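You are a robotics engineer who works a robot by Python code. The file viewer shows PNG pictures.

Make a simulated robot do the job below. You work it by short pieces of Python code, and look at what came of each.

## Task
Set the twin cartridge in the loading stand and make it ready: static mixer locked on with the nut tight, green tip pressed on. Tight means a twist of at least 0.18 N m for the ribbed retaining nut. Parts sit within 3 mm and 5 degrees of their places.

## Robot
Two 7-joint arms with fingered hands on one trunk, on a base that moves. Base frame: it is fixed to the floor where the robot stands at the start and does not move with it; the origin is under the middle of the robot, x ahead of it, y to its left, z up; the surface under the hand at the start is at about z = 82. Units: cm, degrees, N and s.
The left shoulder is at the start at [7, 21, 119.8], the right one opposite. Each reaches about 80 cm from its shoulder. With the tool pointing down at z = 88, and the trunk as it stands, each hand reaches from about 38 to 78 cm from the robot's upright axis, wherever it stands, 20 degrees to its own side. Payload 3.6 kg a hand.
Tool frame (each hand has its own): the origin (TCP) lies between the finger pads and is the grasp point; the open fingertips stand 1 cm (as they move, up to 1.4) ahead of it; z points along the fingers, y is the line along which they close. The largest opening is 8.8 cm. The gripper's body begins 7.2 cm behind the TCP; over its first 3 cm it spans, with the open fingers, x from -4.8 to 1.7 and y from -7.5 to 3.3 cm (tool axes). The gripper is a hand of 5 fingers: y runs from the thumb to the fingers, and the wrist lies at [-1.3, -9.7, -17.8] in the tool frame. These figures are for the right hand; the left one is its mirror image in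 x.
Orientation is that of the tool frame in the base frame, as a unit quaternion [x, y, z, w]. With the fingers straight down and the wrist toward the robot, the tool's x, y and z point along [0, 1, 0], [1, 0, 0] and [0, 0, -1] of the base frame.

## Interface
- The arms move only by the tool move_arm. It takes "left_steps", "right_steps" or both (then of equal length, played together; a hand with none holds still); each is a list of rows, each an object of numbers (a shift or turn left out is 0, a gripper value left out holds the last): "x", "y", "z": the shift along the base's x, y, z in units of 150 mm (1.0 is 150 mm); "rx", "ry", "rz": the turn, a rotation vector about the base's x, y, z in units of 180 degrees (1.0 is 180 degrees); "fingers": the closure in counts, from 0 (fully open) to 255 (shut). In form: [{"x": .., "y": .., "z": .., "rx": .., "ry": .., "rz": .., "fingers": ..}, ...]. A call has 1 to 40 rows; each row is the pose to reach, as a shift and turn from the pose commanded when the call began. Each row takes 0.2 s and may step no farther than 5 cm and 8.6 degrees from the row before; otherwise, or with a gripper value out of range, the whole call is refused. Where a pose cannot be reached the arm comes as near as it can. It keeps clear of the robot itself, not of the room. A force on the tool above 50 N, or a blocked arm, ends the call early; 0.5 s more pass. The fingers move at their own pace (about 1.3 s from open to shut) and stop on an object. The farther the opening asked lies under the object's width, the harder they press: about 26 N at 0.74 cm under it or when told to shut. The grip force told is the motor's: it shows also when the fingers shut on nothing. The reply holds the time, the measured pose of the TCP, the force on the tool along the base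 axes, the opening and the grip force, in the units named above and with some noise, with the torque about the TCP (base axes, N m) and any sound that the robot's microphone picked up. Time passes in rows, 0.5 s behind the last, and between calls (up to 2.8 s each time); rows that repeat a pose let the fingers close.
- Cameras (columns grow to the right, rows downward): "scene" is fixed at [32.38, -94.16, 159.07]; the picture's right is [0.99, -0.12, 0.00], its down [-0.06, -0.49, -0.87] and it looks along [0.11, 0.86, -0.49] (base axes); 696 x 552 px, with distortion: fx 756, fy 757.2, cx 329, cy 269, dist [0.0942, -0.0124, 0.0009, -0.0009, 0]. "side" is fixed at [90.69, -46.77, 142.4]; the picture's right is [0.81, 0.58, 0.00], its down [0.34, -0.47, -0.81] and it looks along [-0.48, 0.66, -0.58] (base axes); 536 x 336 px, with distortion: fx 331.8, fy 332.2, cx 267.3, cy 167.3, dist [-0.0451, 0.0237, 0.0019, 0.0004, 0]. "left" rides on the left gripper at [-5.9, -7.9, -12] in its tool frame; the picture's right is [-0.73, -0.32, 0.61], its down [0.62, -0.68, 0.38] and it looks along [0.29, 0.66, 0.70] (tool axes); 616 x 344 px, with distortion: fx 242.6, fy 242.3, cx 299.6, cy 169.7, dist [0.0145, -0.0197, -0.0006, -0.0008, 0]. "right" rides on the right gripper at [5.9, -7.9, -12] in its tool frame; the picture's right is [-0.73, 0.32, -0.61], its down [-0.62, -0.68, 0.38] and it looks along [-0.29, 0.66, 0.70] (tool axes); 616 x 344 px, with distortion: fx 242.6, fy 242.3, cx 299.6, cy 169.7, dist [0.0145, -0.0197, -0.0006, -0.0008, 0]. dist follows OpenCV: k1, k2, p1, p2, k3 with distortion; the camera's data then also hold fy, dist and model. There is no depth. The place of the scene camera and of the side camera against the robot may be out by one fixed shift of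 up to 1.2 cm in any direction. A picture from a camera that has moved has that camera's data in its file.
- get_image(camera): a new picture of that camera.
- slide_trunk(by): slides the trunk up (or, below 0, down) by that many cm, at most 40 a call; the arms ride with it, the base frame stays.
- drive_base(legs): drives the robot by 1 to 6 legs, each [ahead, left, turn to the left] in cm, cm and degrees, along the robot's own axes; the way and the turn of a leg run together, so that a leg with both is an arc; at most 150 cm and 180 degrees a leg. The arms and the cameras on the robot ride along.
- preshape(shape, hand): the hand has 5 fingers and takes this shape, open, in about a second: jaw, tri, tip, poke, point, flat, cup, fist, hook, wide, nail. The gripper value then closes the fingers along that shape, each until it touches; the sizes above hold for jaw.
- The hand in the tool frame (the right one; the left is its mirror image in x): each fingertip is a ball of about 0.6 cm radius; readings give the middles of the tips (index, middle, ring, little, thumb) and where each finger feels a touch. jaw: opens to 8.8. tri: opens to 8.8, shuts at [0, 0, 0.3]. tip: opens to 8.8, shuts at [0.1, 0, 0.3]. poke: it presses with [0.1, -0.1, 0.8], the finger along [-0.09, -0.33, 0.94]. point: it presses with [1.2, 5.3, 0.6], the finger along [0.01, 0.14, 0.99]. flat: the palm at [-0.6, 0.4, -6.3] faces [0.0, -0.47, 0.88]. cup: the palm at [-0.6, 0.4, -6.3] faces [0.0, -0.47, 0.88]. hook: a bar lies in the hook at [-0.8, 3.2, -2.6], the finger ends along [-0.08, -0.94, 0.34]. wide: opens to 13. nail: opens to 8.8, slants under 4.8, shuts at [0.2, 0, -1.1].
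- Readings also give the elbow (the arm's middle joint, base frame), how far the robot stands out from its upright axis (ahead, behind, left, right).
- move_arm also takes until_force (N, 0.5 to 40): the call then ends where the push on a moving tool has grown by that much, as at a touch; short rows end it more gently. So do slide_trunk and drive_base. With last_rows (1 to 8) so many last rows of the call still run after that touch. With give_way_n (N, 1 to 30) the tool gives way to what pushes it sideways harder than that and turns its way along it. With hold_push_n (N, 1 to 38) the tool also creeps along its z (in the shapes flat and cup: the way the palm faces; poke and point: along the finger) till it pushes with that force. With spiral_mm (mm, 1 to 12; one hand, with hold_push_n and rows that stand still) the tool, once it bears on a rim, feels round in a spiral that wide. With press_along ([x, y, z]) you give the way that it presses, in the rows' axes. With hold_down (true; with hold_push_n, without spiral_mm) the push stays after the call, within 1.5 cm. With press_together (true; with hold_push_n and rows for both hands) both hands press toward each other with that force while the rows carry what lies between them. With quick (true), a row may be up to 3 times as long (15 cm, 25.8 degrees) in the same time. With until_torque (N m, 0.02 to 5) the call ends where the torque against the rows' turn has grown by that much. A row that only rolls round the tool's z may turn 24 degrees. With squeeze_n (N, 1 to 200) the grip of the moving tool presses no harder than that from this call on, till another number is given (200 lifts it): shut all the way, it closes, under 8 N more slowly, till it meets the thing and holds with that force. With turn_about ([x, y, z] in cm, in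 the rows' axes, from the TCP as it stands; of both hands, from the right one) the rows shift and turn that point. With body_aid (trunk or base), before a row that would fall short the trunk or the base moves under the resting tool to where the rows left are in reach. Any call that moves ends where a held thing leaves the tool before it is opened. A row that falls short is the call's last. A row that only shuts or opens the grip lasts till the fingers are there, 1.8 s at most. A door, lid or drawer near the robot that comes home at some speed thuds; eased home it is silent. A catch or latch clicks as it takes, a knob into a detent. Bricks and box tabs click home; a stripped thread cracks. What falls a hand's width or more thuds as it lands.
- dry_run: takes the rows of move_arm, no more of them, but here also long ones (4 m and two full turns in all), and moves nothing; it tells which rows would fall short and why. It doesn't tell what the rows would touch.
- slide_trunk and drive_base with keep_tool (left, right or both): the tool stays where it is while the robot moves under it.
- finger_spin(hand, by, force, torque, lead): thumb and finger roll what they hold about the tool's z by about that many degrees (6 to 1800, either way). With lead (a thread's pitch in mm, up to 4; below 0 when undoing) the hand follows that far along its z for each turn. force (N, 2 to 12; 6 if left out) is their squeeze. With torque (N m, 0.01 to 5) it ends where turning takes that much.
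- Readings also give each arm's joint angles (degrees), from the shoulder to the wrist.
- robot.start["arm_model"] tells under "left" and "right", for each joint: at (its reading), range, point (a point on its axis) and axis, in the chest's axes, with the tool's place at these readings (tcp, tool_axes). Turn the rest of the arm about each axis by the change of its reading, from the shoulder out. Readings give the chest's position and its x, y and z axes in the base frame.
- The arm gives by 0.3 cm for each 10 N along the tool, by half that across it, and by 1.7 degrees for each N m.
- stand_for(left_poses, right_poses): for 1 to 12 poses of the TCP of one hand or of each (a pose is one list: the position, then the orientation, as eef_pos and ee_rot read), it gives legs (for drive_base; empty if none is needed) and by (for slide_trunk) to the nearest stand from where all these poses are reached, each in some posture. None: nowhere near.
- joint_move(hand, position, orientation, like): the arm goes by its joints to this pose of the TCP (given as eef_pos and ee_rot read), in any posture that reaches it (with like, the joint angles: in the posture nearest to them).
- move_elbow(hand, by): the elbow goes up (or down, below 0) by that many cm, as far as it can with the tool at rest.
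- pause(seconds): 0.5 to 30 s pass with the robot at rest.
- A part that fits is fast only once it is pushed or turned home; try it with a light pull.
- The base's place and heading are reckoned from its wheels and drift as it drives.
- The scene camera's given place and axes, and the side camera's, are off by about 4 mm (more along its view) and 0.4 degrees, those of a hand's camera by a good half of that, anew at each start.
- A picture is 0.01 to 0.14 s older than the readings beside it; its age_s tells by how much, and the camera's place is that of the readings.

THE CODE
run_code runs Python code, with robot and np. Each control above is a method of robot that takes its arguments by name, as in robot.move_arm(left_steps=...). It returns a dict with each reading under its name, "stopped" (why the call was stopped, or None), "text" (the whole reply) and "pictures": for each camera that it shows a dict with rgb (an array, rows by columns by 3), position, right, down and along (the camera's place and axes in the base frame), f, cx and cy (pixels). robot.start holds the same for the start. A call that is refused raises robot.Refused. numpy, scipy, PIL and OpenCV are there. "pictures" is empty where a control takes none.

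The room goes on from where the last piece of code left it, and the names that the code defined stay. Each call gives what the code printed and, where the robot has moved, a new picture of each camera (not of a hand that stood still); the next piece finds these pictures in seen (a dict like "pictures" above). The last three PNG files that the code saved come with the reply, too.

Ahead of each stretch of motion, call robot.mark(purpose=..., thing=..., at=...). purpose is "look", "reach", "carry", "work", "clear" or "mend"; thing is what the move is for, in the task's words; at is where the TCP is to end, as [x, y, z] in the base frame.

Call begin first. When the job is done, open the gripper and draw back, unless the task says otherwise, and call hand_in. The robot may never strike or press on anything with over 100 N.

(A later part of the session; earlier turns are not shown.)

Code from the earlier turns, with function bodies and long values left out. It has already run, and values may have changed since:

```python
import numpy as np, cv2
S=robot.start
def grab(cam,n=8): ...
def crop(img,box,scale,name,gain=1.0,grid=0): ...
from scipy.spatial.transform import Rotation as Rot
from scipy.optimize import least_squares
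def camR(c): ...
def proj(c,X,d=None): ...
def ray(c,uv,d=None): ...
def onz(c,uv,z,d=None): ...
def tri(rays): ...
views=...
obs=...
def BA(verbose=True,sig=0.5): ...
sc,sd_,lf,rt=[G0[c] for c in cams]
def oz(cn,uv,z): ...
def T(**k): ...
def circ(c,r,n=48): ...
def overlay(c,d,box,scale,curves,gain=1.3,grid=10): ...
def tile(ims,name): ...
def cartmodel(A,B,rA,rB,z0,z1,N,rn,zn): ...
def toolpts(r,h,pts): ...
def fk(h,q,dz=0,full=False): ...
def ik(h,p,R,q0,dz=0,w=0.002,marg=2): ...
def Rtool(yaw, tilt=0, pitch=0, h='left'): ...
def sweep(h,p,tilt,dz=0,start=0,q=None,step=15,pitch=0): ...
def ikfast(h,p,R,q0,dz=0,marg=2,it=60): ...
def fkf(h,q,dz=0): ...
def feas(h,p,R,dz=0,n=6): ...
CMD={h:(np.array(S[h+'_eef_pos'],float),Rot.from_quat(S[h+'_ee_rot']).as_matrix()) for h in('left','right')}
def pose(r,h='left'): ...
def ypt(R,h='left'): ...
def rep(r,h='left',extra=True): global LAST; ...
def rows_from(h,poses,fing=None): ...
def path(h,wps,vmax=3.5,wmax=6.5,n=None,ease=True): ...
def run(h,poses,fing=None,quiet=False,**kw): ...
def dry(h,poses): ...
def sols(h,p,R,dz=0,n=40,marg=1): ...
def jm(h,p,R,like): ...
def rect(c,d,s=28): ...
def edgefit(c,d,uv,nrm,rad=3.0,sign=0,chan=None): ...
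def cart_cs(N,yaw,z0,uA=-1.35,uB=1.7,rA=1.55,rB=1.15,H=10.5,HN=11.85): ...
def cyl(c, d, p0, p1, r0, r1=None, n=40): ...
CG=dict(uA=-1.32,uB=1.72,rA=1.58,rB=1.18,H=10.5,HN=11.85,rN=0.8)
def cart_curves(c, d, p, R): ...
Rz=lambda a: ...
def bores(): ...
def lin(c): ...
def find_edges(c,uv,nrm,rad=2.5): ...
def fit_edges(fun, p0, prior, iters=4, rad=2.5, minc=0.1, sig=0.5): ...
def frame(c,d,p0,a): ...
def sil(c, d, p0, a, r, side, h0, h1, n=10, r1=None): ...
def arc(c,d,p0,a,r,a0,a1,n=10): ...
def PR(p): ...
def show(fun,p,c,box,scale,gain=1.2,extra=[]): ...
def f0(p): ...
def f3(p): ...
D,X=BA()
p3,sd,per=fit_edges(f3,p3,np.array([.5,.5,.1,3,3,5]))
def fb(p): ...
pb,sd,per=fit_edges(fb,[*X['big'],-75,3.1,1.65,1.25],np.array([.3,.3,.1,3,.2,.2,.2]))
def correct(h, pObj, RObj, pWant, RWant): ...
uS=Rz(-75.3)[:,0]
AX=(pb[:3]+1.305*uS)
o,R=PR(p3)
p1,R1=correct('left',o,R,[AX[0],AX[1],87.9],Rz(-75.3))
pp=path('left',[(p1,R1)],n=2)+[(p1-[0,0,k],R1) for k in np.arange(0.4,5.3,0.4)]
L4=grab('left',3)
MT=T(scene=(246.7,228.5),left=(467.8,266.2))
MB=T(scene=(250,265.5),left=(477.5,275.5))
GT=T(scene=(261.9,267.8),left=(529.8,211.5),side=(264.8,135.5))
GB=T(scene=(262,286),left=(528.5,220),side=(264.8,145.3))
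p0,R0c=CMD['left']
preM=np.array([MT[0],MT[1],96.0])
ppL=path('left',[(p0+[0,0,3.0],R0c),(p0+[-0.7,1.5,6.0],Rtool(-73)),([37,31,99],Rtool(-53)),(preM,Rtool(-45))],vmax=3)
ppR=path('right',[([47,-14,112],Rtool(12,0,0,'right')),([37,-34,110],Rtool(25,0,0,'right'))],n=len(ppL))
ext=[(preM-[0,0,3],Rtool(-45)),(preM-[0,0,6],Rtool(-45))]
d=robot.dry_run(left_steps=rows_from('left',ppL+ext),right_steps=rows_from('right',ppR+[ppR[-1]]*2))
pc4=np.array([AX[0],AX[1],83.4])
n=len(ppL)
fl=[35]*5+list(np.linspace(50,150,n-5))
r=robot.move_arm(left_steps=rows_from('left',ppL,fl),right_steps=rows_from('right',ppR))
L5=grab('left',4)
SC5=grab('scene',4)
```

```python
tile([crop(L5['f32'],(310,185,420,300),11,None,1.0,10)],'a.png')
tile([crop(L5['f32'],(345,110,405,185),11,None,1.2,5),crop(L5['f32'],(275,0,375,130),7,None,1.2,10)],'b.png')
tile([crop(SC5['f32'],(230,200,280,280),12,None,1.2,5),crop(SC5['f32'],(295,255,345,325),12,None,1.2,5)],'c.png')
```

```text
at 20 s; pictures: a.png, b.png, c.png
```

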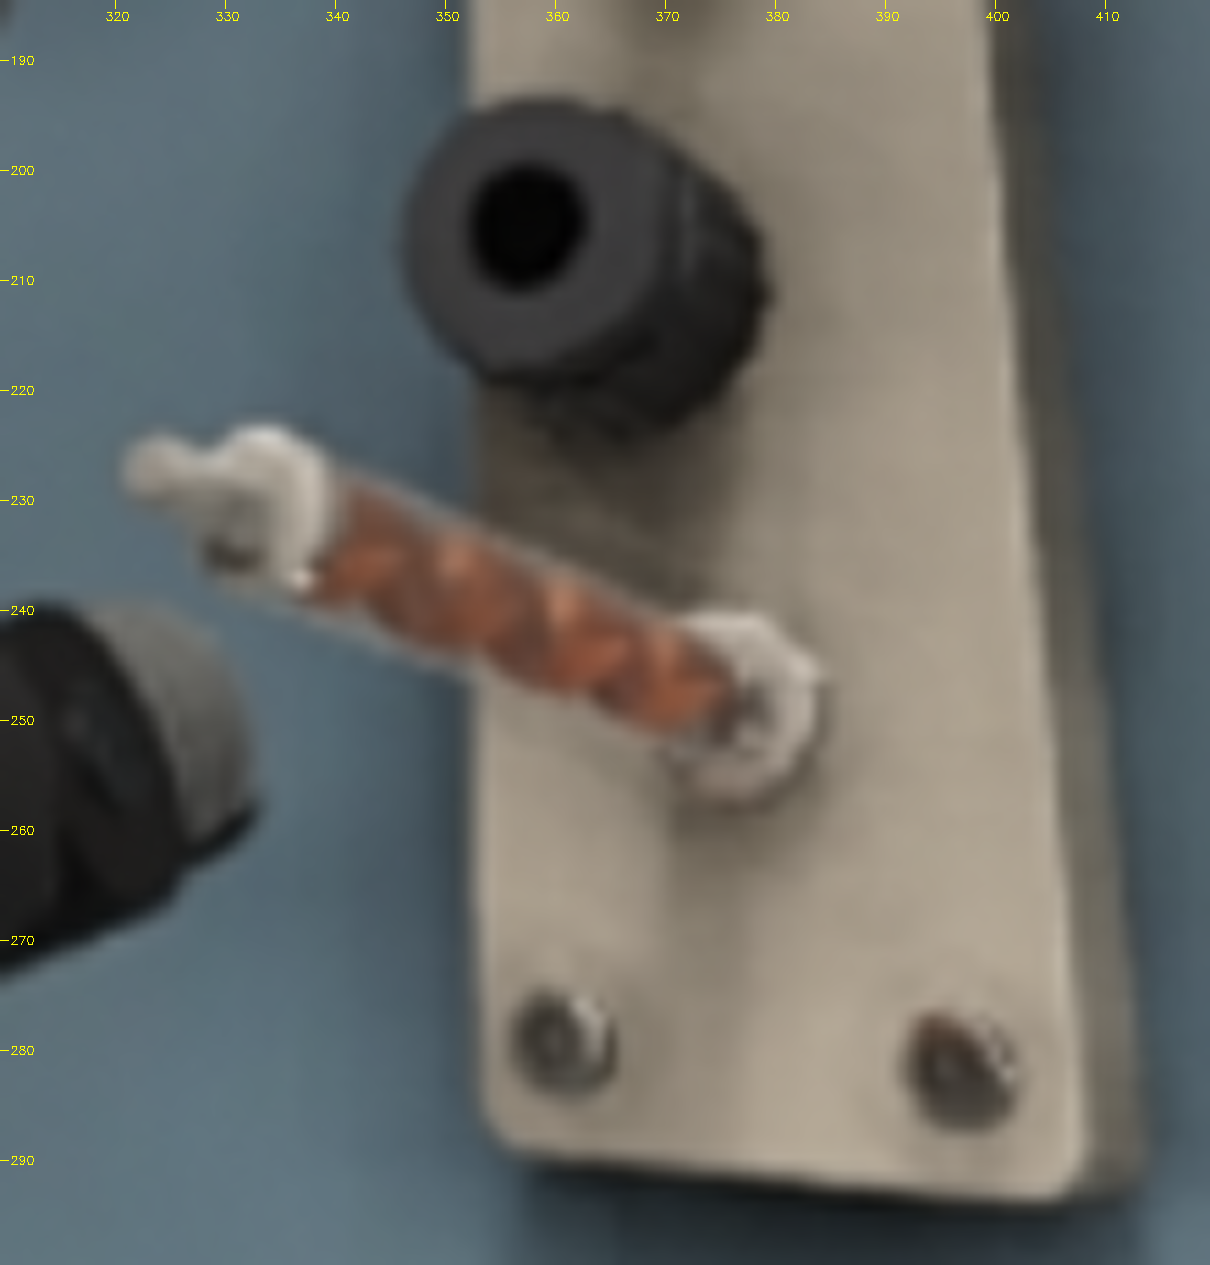

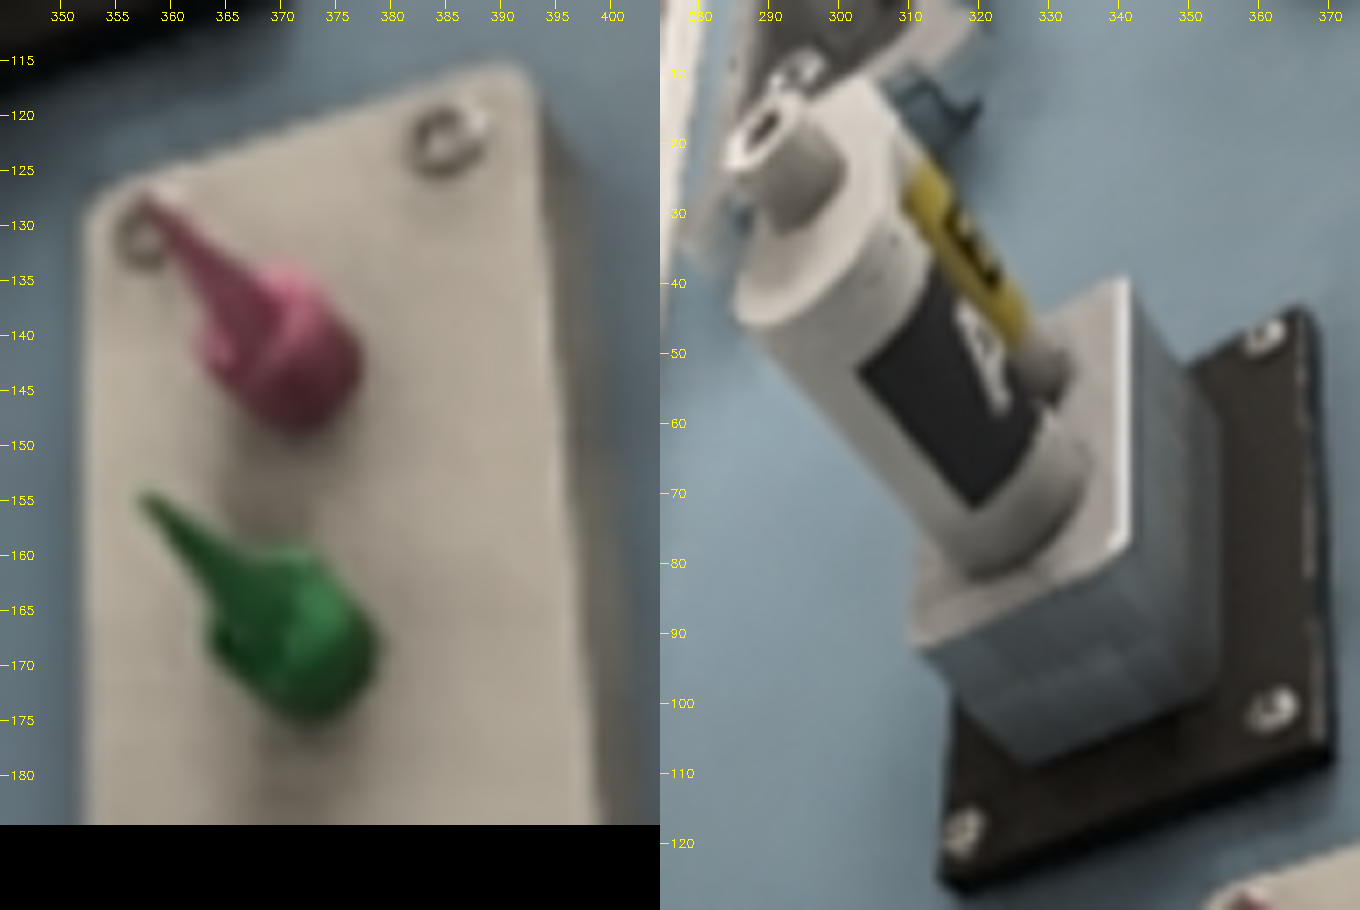

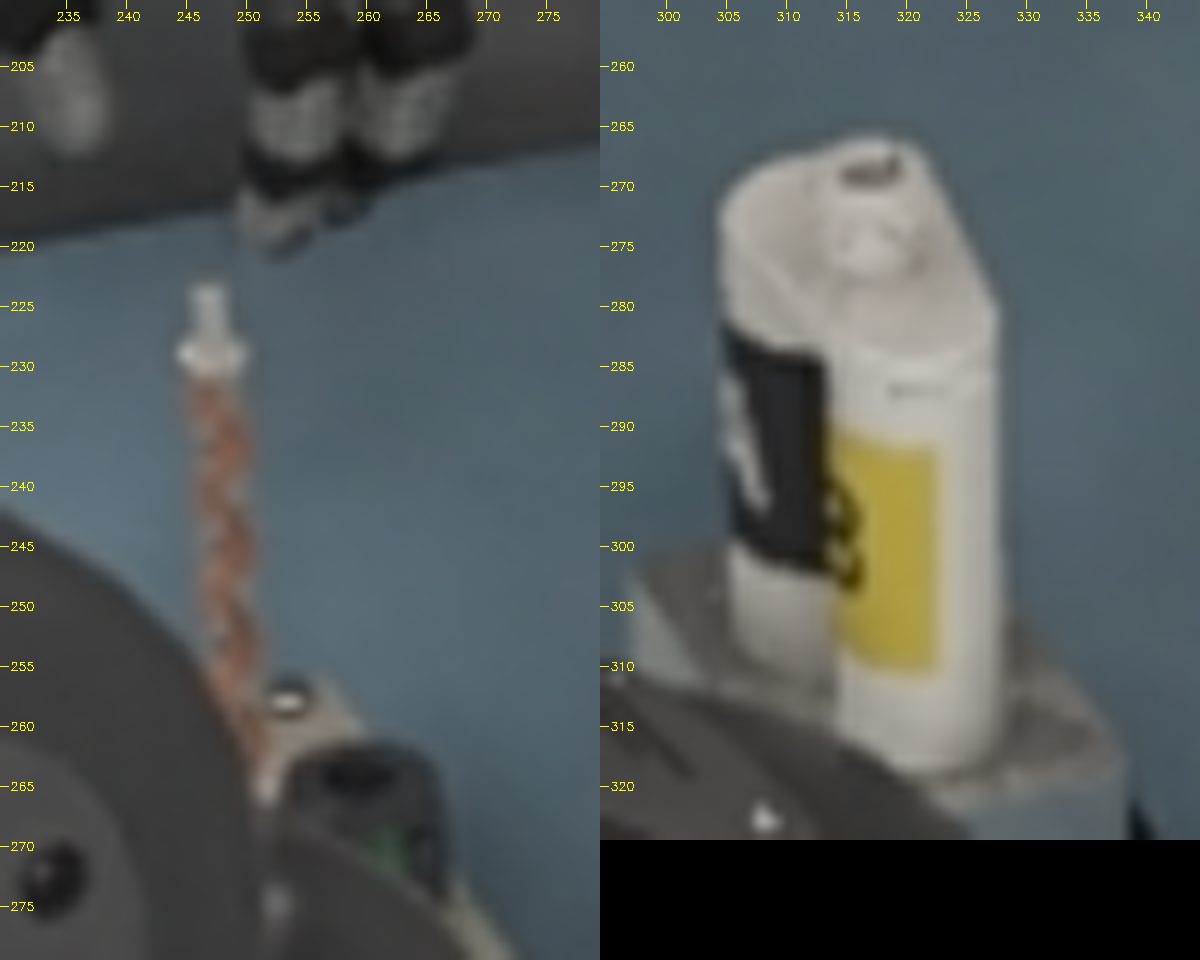

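```python
views['left5']=('left',L5); obs['left5']=dict(t4=(360,279.3),t3=(396.3,281.7),t1=(384.6,122.2),nut=(357.5,205.2),s1=(360.8,47.2),s3=(361.8,100.7),s4=(317.6,118.3),neck=(289.3,17.8),mt=(323.6,227),gt=(357.6,154.6))
views['scene5']=('scene',SC5); obs['scene5']=dict(neck=(317,268.7),mt=(246.9,224))
obs['left0'].update(mt=(467.8,266.2),gt=(529.8,211.5)); obs['scene0']['gt']=(261.9,267.8)
views['left4']=('left',L4); obs['left4']=dict(s1=(368.2,180),s3=(445.8,282),s4=(365.8,329.2))
D,X=BA()
up=np.array([0,0,1.])
def mixer_curves(c,d,top,a=up):
    return cyl(c,d,top-1.0*a,top,0.23)+cyl(c,d,top-9.0*a,top-1.0*a,0.5)+[(k,(0,255,0)) for k in cyl(c,d,top-9.35*a,top-9.0*a,0.72)]
def nut_curves(c,d,top,a=up):
    return cyl(c,d,top-0.5*a,top,1.12)+cyl(c,d,top-2.2*a,top-0.6*a,1.2)+[(cyl(c,d,top-a,top,0.54)[1],(0,255,0))]
def tip_curves(c,d,top,a=up):
    return cyl(c,d,top-2.6*a,top,0.35,0.08)+[(k,(0,255,0)) for k in cyl(c,d,top-3.85*a,top-2.6*a,0.62)]
d=D['left']
tile([overlay(L5,d,(310,145,400,270),9,mixer_curves(L5,d,X['mt'])+nut_curves(L5,d,X['nut'])+tip_curves(L5,d,X['gt']),1.2),overlay(sc,D['scene'],(235,215,280,300),13,mixer_curves(sc,D['scene'],X['mt'])+nut_curves(sc,D['scene'],X['nut'])+tip_curves(sc,D['scene'],X['gt']),1.4)],'a.png')
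```

```text
scene [ 0.17  0.33 -0.2   0.22 -0.02 -0.1 ]
side [ 0.17  0.17 -0.38 -0.08 -0.25 -0.18]
left [ 0.22 -0.01  0.02 -0.04  0.02 -0.03]
right [ 0.15  0.17 -0.2   0.04 -0.08  0.13]
shift [ 0.19 -0.2  -0.09]
bi [62.13 19.23 83.4 ] [0.07 0.06 0.17] {'scene0': [0.2, -0.4], 'left0': [0.2, 0.3], 'right0': [0.2, -0.2], 'left1': [-0.7, 0.1], 'left2': [0.9, -0.1]}
big [43.77 16.84 87.47] [0.07 0.08 0.17] {'scene0': [-0.7, 0.3], 'left0': [-0.3, -0.3]}
cart [62.97 30.18 94.26] [0.08 0.05 0.16] {'scene0': [0.0, 0.2], 'left0': [-0.3, -0.4], 'right0': [-0.1, 0.0], 'side0': [0.3, 0.1], 'left1': [0.2, 0.1]}
gt [35.26 29.91 88.16] [0.06 0.06 0.17] {'scene0': [-0.3, 0.5], 'left0': [-0.0, 0.3], 'left5': [-0.4, -0.2]}
mt [33.11 38.09 93.59] [0.05 0.05 0.17] {'left0': [-0.1, 0.0], 'left5': [0.2, -0.1], 'scene5': [0.2, -0.2]}
neck [44.2  15.48 95.58] [0.09 0.1  0.16] {'left5': [-0.1, -0.0], 'scene5': [-0.1, 0.1]}
nut [34.92 34.63 86.42] [0.06 0.05 0.17] {'scene0': [-0.3, 0.1], 'left0': [-0.0, 0.0], 'side0': [-0.0, 0.1], 'left5': [-0.1, -0.0]}
s1 [42.05  9.4  83.47] [0.05 0.06 0.16] {'scene0': [-0.1, 0.0], 'right0': [0.1, -0.0], 'side0': [-0.4, -0.2], 'left3': [-0.1, 0.6], 'left5': [0.4, -0.1], 'left4': [-0.2, -0.2]}
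s2 [49.04 11.25 83.52] [0.04 0.07 0.16] {'scene0': [0.1, -0.1], 'right0': [0.3, -0.2], 'side0': [0.1, 0.1], 'left1': [0.3, 0.1], 'left2': [0.1, 0.0]}
s3 [39.35 19.66 83.51] [0.05 0.04 0.16] {'scene0': [-0.2, -0.2], 'left0': [-0.1, -0.4], 'left3': [0.2, 0.2], 'left5': [0.6, 0.2], 'left4': [-0.3, -0.1]}
s4 [46.35 21.49 83.41] [0.06 0.05 0.17] {'left0': [0.2, 0.1], 'side0': [0.0, -0.2], 'left3': [-0.2, 0.2], 'left5': [0.7, -0.0], 'left4': [-0.2, 0.0]}
small [44.62 13.83 87.46] [0.06 0.06 0.17] {'scene0': [0.7, 0.2], 'left0': [-0.4, -0.3], 'right0': [-0.3, 0.6]}
t1 [35.06 23.83 84.21] [0.05 0.04 0.16] {'scene0': [-0.0, -0.2], 'left0': [-0.7, 0.0], 'side0': [0.2, -0.5], 'left3': [-0.1, -0.2], 'left5': [0.8, -0.3]}
t2 [38.36 24.63 84.24] [0.06 0.07 0.17] {'scene0': [-0.1, -0.1], 'left0': [-0.0, -0.0], 'side0': [-0.1, 0.3]}
t3 [30.78 40.41 84.26] [0.05 0.05 0.19] {'scene0': [0.3, -0.1], 'left0': [0.7, -0.3], 'left5': [-0.2, 0.5]}
t4 [34.02 41.25 84.34] [0.06 0.05 0.18] {'scene0': [0.2, -0.1], 'left0': [0.2, 0.0], 'side0': [-0.0, 0.2], 'left5': [-0.1, 0.1]}
at 20 s; pictures: a.png
```

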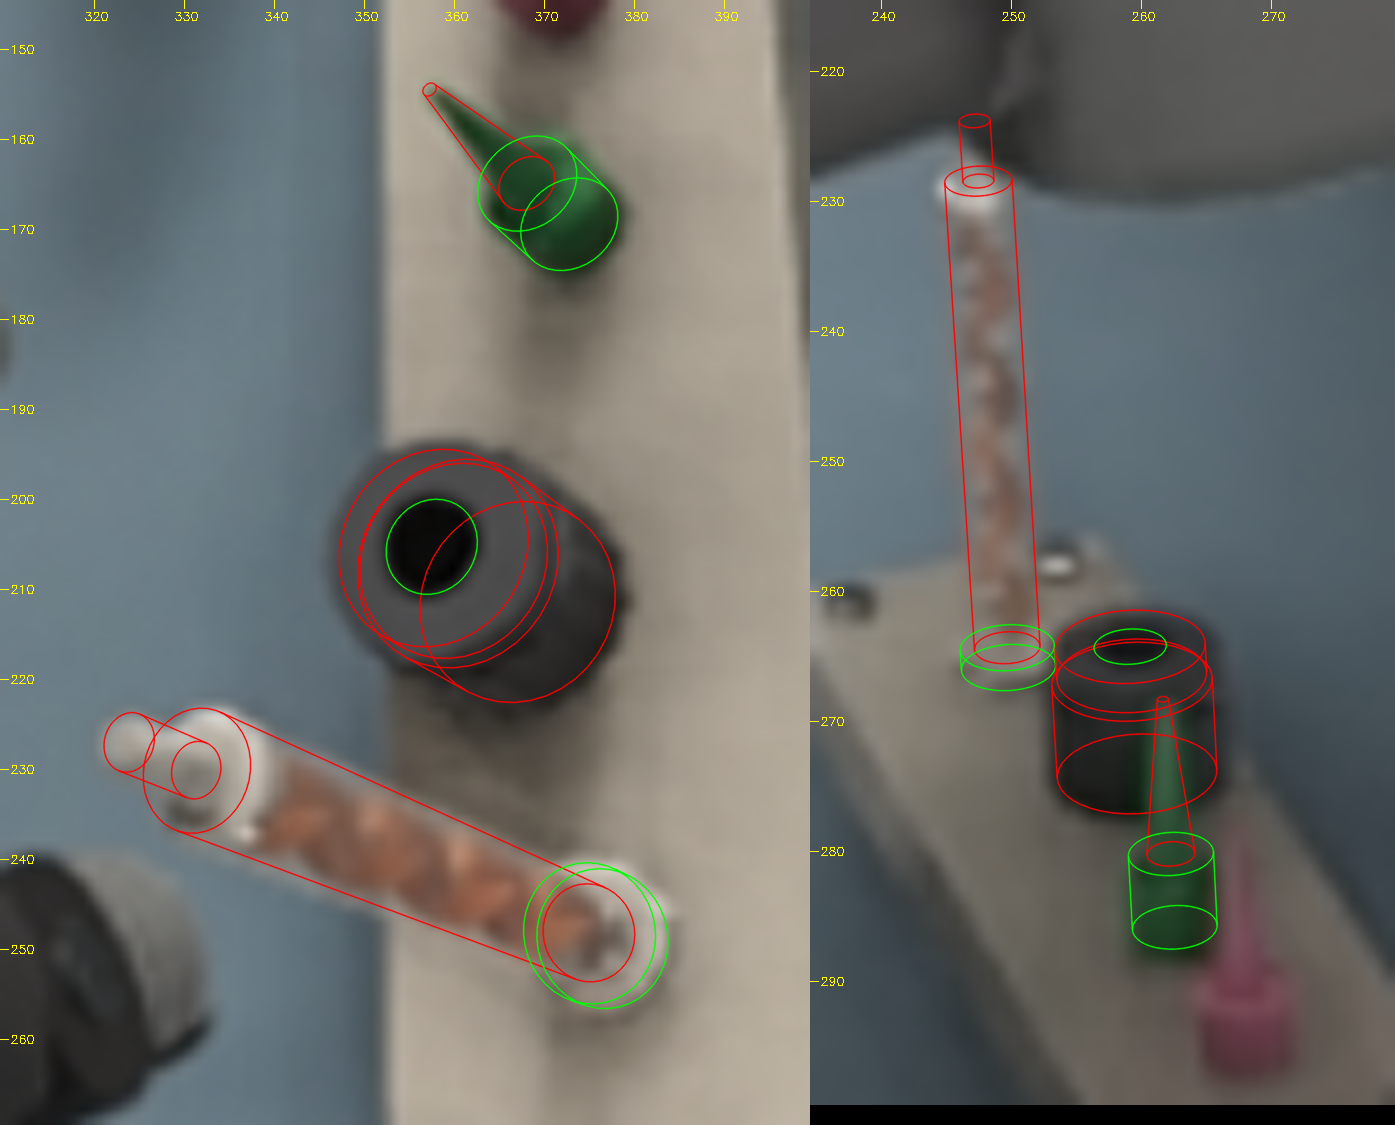

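```python
Rs=Rot.from_quat(S['left_ee_rot']).as_matrix(); CAM_R=camR(S['pictures']['left'])@Rs; CAM_P=Rs.T@(S['pictures']['left']['position']-np.array(S['left_eef_pos']))
def tcp_of(c):
    R=camR(c).T@CAM_R; return np.array(c['position'])-R@CAM_P,R
print(CAM_P,tcp_of(L5)[0],CMD['left'][0])
MX=np.array([X['mt'][0],X['mt'][1]+0.02]); Rm=Rtool(-45)
g=np.array([*MX,90.3])-Rm@[0.03,0.05,0]
off=tcp_of(L5)[0]-CMD['left'][0]
gc=g-0.5*off*[1,1,0]
pp=path('left',[(gc,Rm)],vmax=1.8); n=len(pp)
r=run('left',pp+[pp[-1]],fing=list(np.linspace(150,185,n))+[185],quiet=True)
print(g, r['left_fingertips'])
```

```text
[ -5.87  -7.95 -11.99] [33.08 37.88 96.03] [33.13 38.15 96.  ]
t 21.8 stop: None | pos [32.86 38.15 90.2 ] ypt [-45.08  -0.15  -0.06] F [0.3, 0.1, -0.2] T [0.03, 0.05, -0.03] w 2.46 gf 0.0
[33.05 38.12 90.3 ] [[-0.68, 1.81, 0.27], [0.67, 1.76, 0.29], [2.1, -0.58, -4.57], [3.02, -0.73, -5.21], [-0.03, -1.8, 0.14]]
at 22 s; pictures: scene, left, side
```

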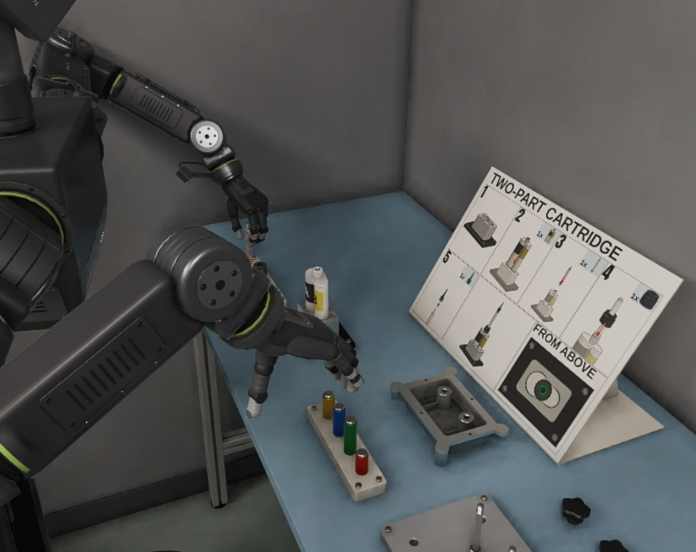

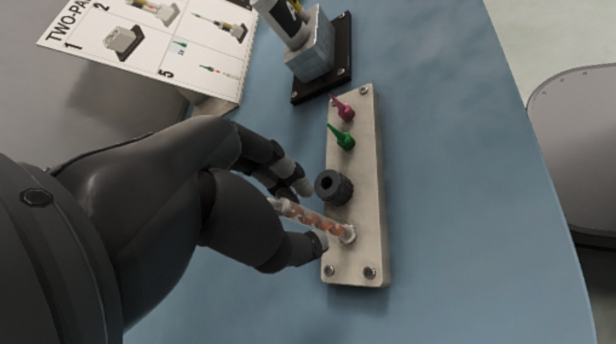

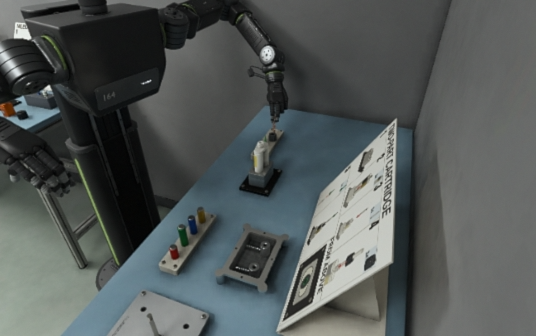

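```python
for i in range(3):
    c=robot.get_image(camera='left')['pictures']['left']; print(tcp_of(c)[0],ypt(tcp_of(c)[1]),c['age_s'])
L6=grab('left',3); pT,RT_=tcp_of(L6); print(CMD['left'][0],'mixer in tool',RT_.T@(np.array([*MX,90.0])-pT))
d=D['left']
tips=[((pT+RT_@np.array(t))[None],(0,255,255)) for t in r['left_fingertips']]
tile([overlay(L6,d,(250,150,390,290),8,mixer_curves(L6,d,X['mt'])+nut_curves(L6,d,X['nut'])+tips+[(X[k][None],(255,255,0)) for k in('t3','t4')],1.2)],'a.png')
```

```text
[32.91 38.12 90.23] [-44.95   0.06  -0.15] 0.033
[32.91 38.12 90.23] [-44.95   0.06  -0.15] 0.033
[32.91 38.12 90.23] [-44.95   0.06  -0.15] 0.033
[33.08 38.26 90.3 ] mixer in tool [0.13 0.15 0.23]
at 22 s; pictures: a.png
```

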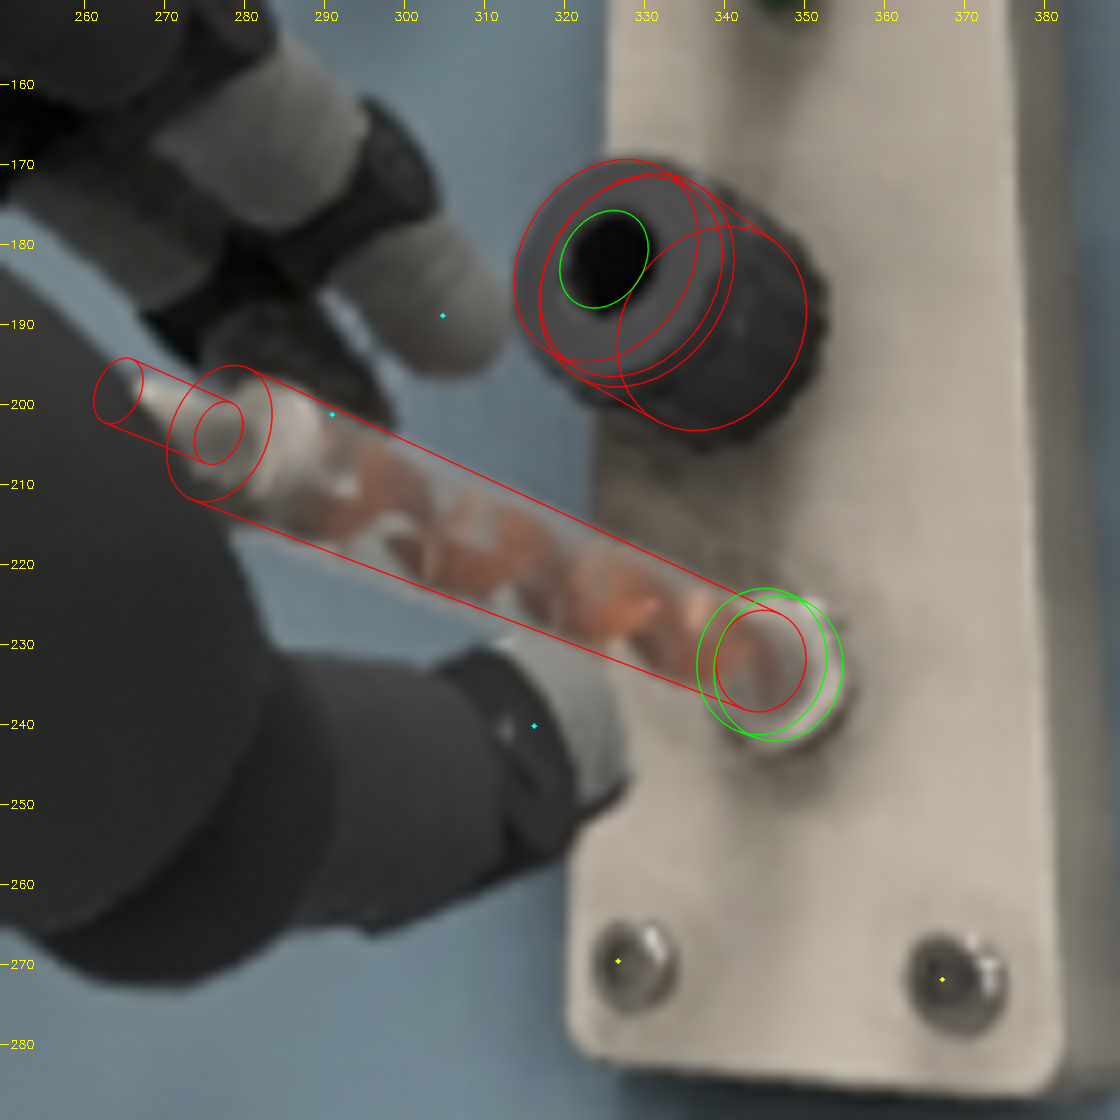

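```python
r=run('left',[CMD['left']],fing=[255],squeeze_n=12)
L7=grab('left',2)
p0=CMD['left'][0]; NK=X['neck'].copy()
hov=np.array([NK[0],NK[1],104.2])
robot.mark(purpose='carry',thing='static mixer',at=[float(NK[0]),float(NK[1]),101.8])
pp=[(p0+[0,0,k],Rm) for k in(0.4,1.0,1.8,2.8)]
CMD_save=CMD['left']; CMD['left']=pp[-1]
pp2=path('left',[(p0+[0.5,-1,7],Rm),([38,28,103.5],Rm),([42.5,19,105.0],Rm),(hov,Rm)],vmax=3); CMD['left']=CMD_save
d=dry('left',pp+pp2+[(hov-[0,0,3],Rm)])
tile([crop(L7['f32'],(250,150,390,290),7,None,1.2,10)],'a.png')
```

```text
t 23.2 stop: None | pos [32.86 38.15 90.21] ypt [-45.08  -0.26  -0.02] F [0.3, -0.5, 0.4] T [0.01, 0.01, 0.04] w 0.26 gf 7.4
   tips [[-0.66, 0.48, 0.21], [0.68, 0.8, 0.37], [2.1, -0.58, -4.57], [3.02, -0.73, -5.21], [0.07, -1.12, 0.24]] q [63.4, 106.5, -92.6, 122.7, 110.7, -32.1, -48.3] chest z 119.56
    left_mean force [0.22, -0.11, 0.37]
    left_touch [[-0.24, 0.12, 0.44], [0.5, 0.37, 0.39], None, None, [0.08, -0.58, 0.32]]
    right_mean force [0.06, -0.17, 0.13]
    left joints allow a turn about the tool's z of [70.0, -10.0]
every row is in reach
left fingertips at the last pose, as now bent (base frame): [[43.9, 14.7, 100.9], [45.1, 15.4, 100.8], [45.2, 17.4, 105.8], [45.8, 18.1, 106.4], [43.3, 16.2, 100.9]]
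at 23 s; pictures: scene, left, side, a.png
```

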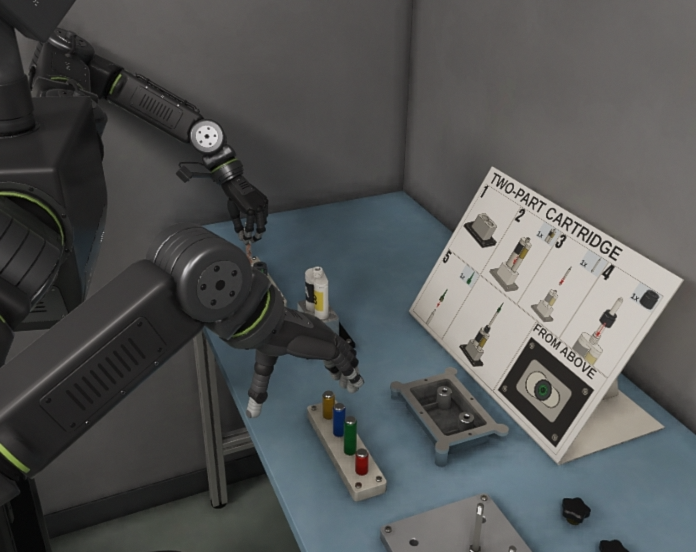

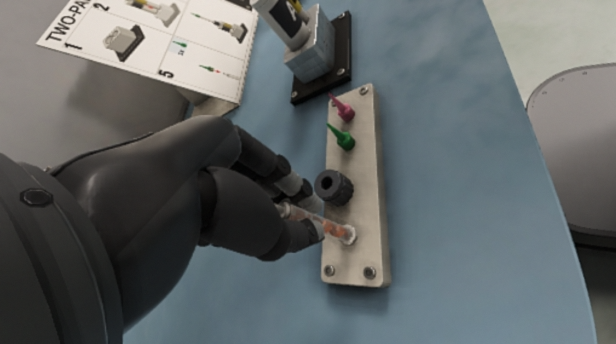

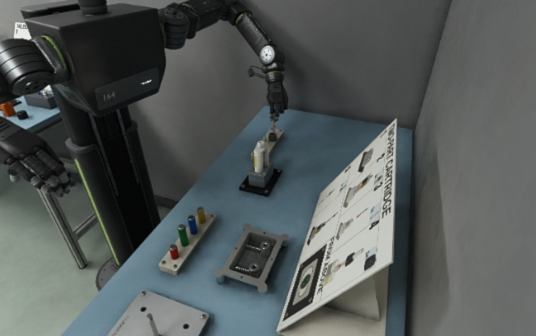

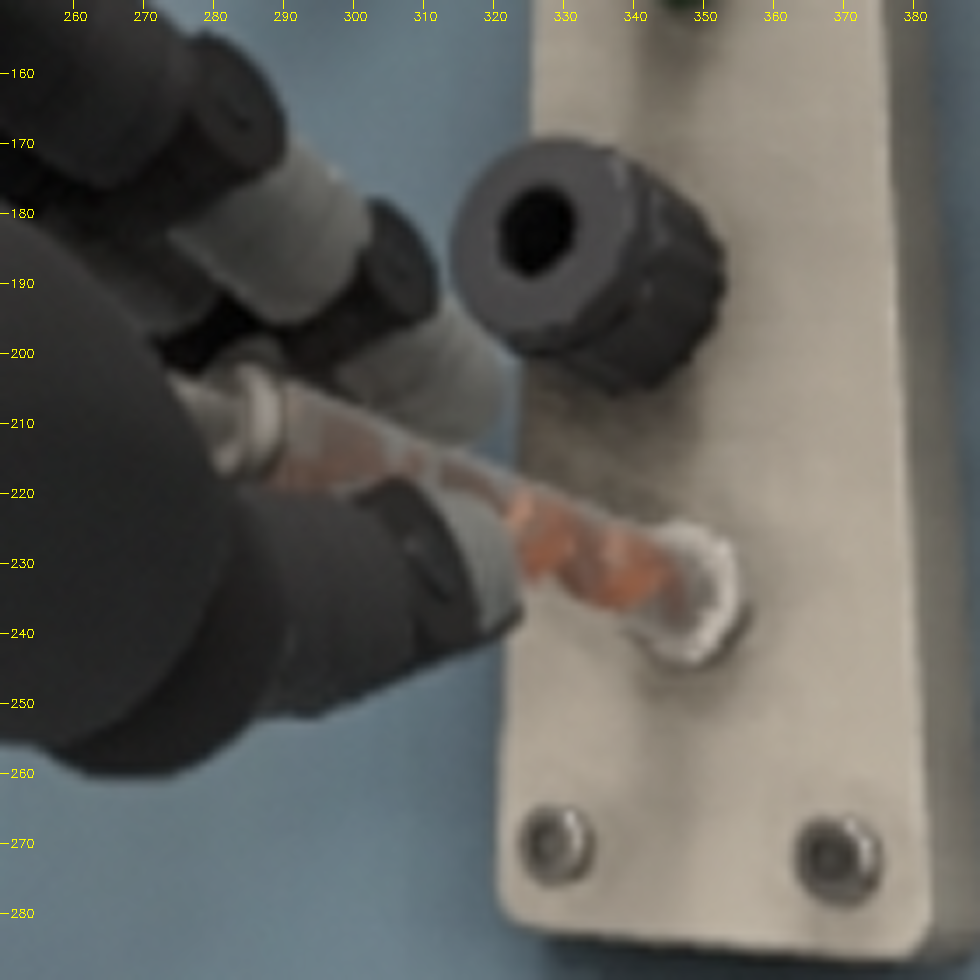

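```python
r=run('left',pp+pp2+[pp2[-1]]*2)
L8=grab('left',4); SC8=grab('scene',5); SD8=grab('side',5)
tile([crop(L8['f32'],(260,170,410,290),8,None,1.2,10)],'a.png')
tile([crop(SC8['f32'],(295,200,345,290),12,None,1.2,5),crop(SD8['f32'],(240,95,280,160),16,None,1.2,5)],'b.png')
```

```text
t 27.4 stop: None | pos [ 44.1   15.26 104.26] ypt [-45.08  -0.19  -0.17] F [0.5, 0.7, 0.6] T [0.0, 0.01, -0.01] w 0.31 gf 8.9
   tips [[-0.7, 0.22, 0.31], [0.86, 0.81, 0.44], [2.08, -0.43, -5.56], [3.11, -0.42, -5.96], [0.02, -0.85, 0.23]] q [75.3, 64.0, -68.1, 128.8, 78.2, -65.8, 19.9] chest z 119.72
    left_mean force [0.67, -0.46, -0.13]
    left_touch [[-0.17, 0.11, 0.32], [0.57, 0.5, 0.31], None, None, [0.08, -0.38, 0.2]]
    right_mean force [-0.13, 0.38, 0.16]
    left joints allow a turn about the tool's z of [110.0, -150.0]
at 27 s; pictures: scene, left, side, a.png, b.png
```

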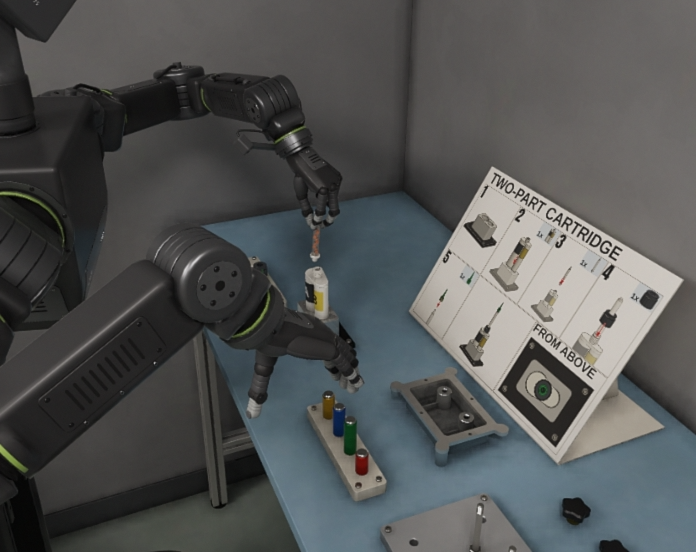

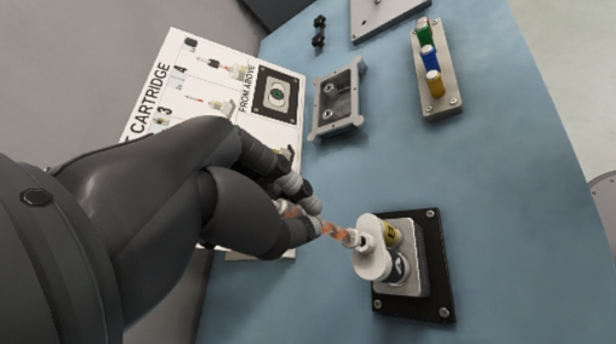

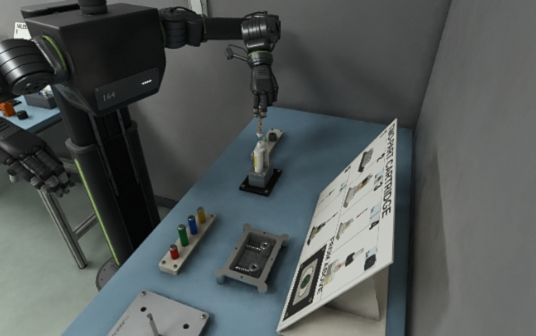

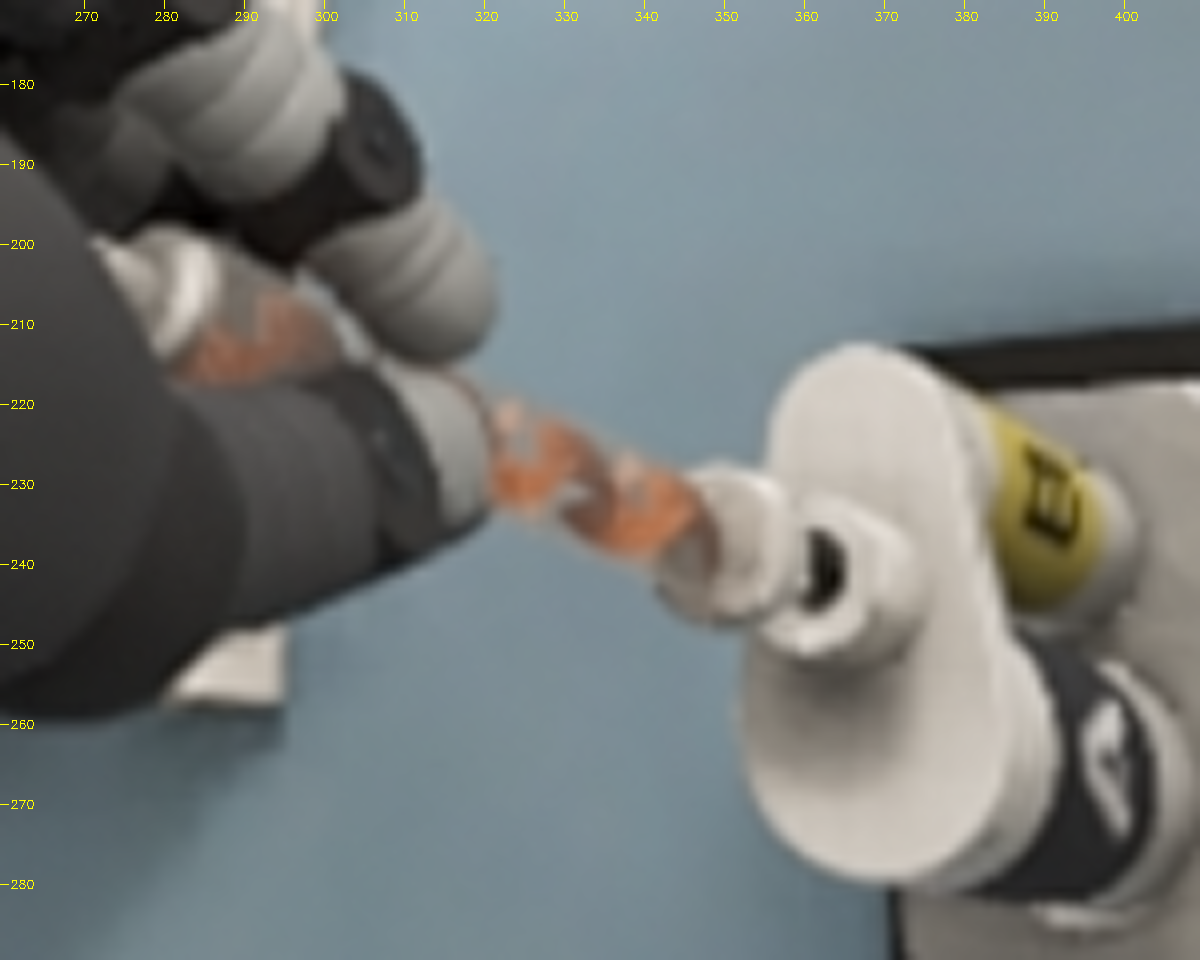

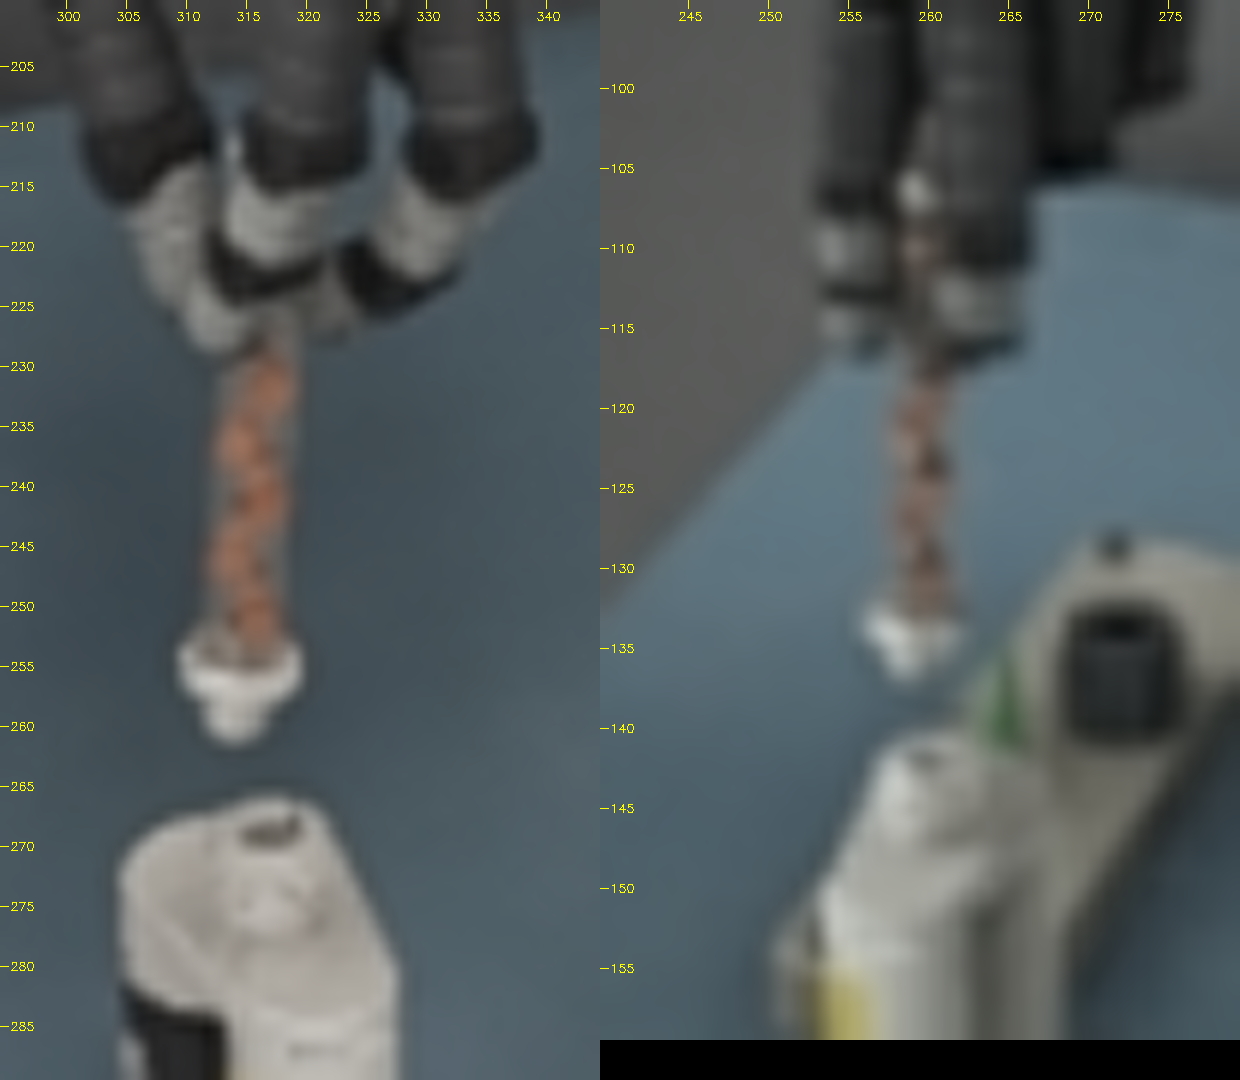

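```python
def blob(c,uv,rad,dark=False):
    g=lin(c).mean(2); uv=np.array(uv,float)
    for _ in range(4):
        x0,y0=np.round(uv).astype(int); R_=int(rad+2)
        yy,xx=np.mgrid[max(0,y0-R_):min(g.shape[0],y0+R_+1),max(0,x0-R_):min(g.shape[1],x0+R_+1)]
        m=(xx-uv[0])**2+(yy-uv[1])**2<=rad**2; v=g[yy,xx]
        lo,hi=np.percentile(v[m],[10,80]); w=np.clip((v-lo)/(hi-lo),0,1); w=(1-w) if dark else w
        w=np.clip((w-0.3)/0.4,0,1)*m; uv=np.array([(w*xx).sum(),(w*yy).sum()])/w.sum()
    return uv
def refine(c,pts,d0=None,sp=0.12,sa=0.12):
    d0=D['left'] if d0 is None else d0
    P_=np.array([X[k] for k in pts]); U=np.array(list(pts.values()))
    s=least_squares(lambda d:np.r_[((proj(c,P_,d)-U)/0.35).ravel(),(d[:3]-d0[:3])/sp,(d[3:]-d0[3:])/sa],d0)
    print('refine',s.x-d0,(proj(c,P_,s.x)-U).ravel()); return s.x
def marks(c,keys,rad=9,sc_=12):
    ims=[]
    for k in keys:
        u=proj(c,X[k],D['left'])[0]; x,y=int(u[0]),int(u[1]); print(k,u)
        if 12<x<604 and 12<y<332: ims.append(overlay(c,D['left'],(x-12,y-12,x+12,y+12),sc_,[(X[k][None],(255,0,0))],1.2,5))
    return ims
tile(marks(L8,['s1','s3','s4','neck'],sc_=15),'a.png')
tile([crop(L8['f32'],(335,220,380,260),20,None,0.6,5)],'b.png')
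```

```text
s1 [428.71 213.66]
s3 [442.51 312.37]
s4 [376.08 304.12]
neck [359.1  241.99]
at 27 s; pictures: a.png, b.png
```

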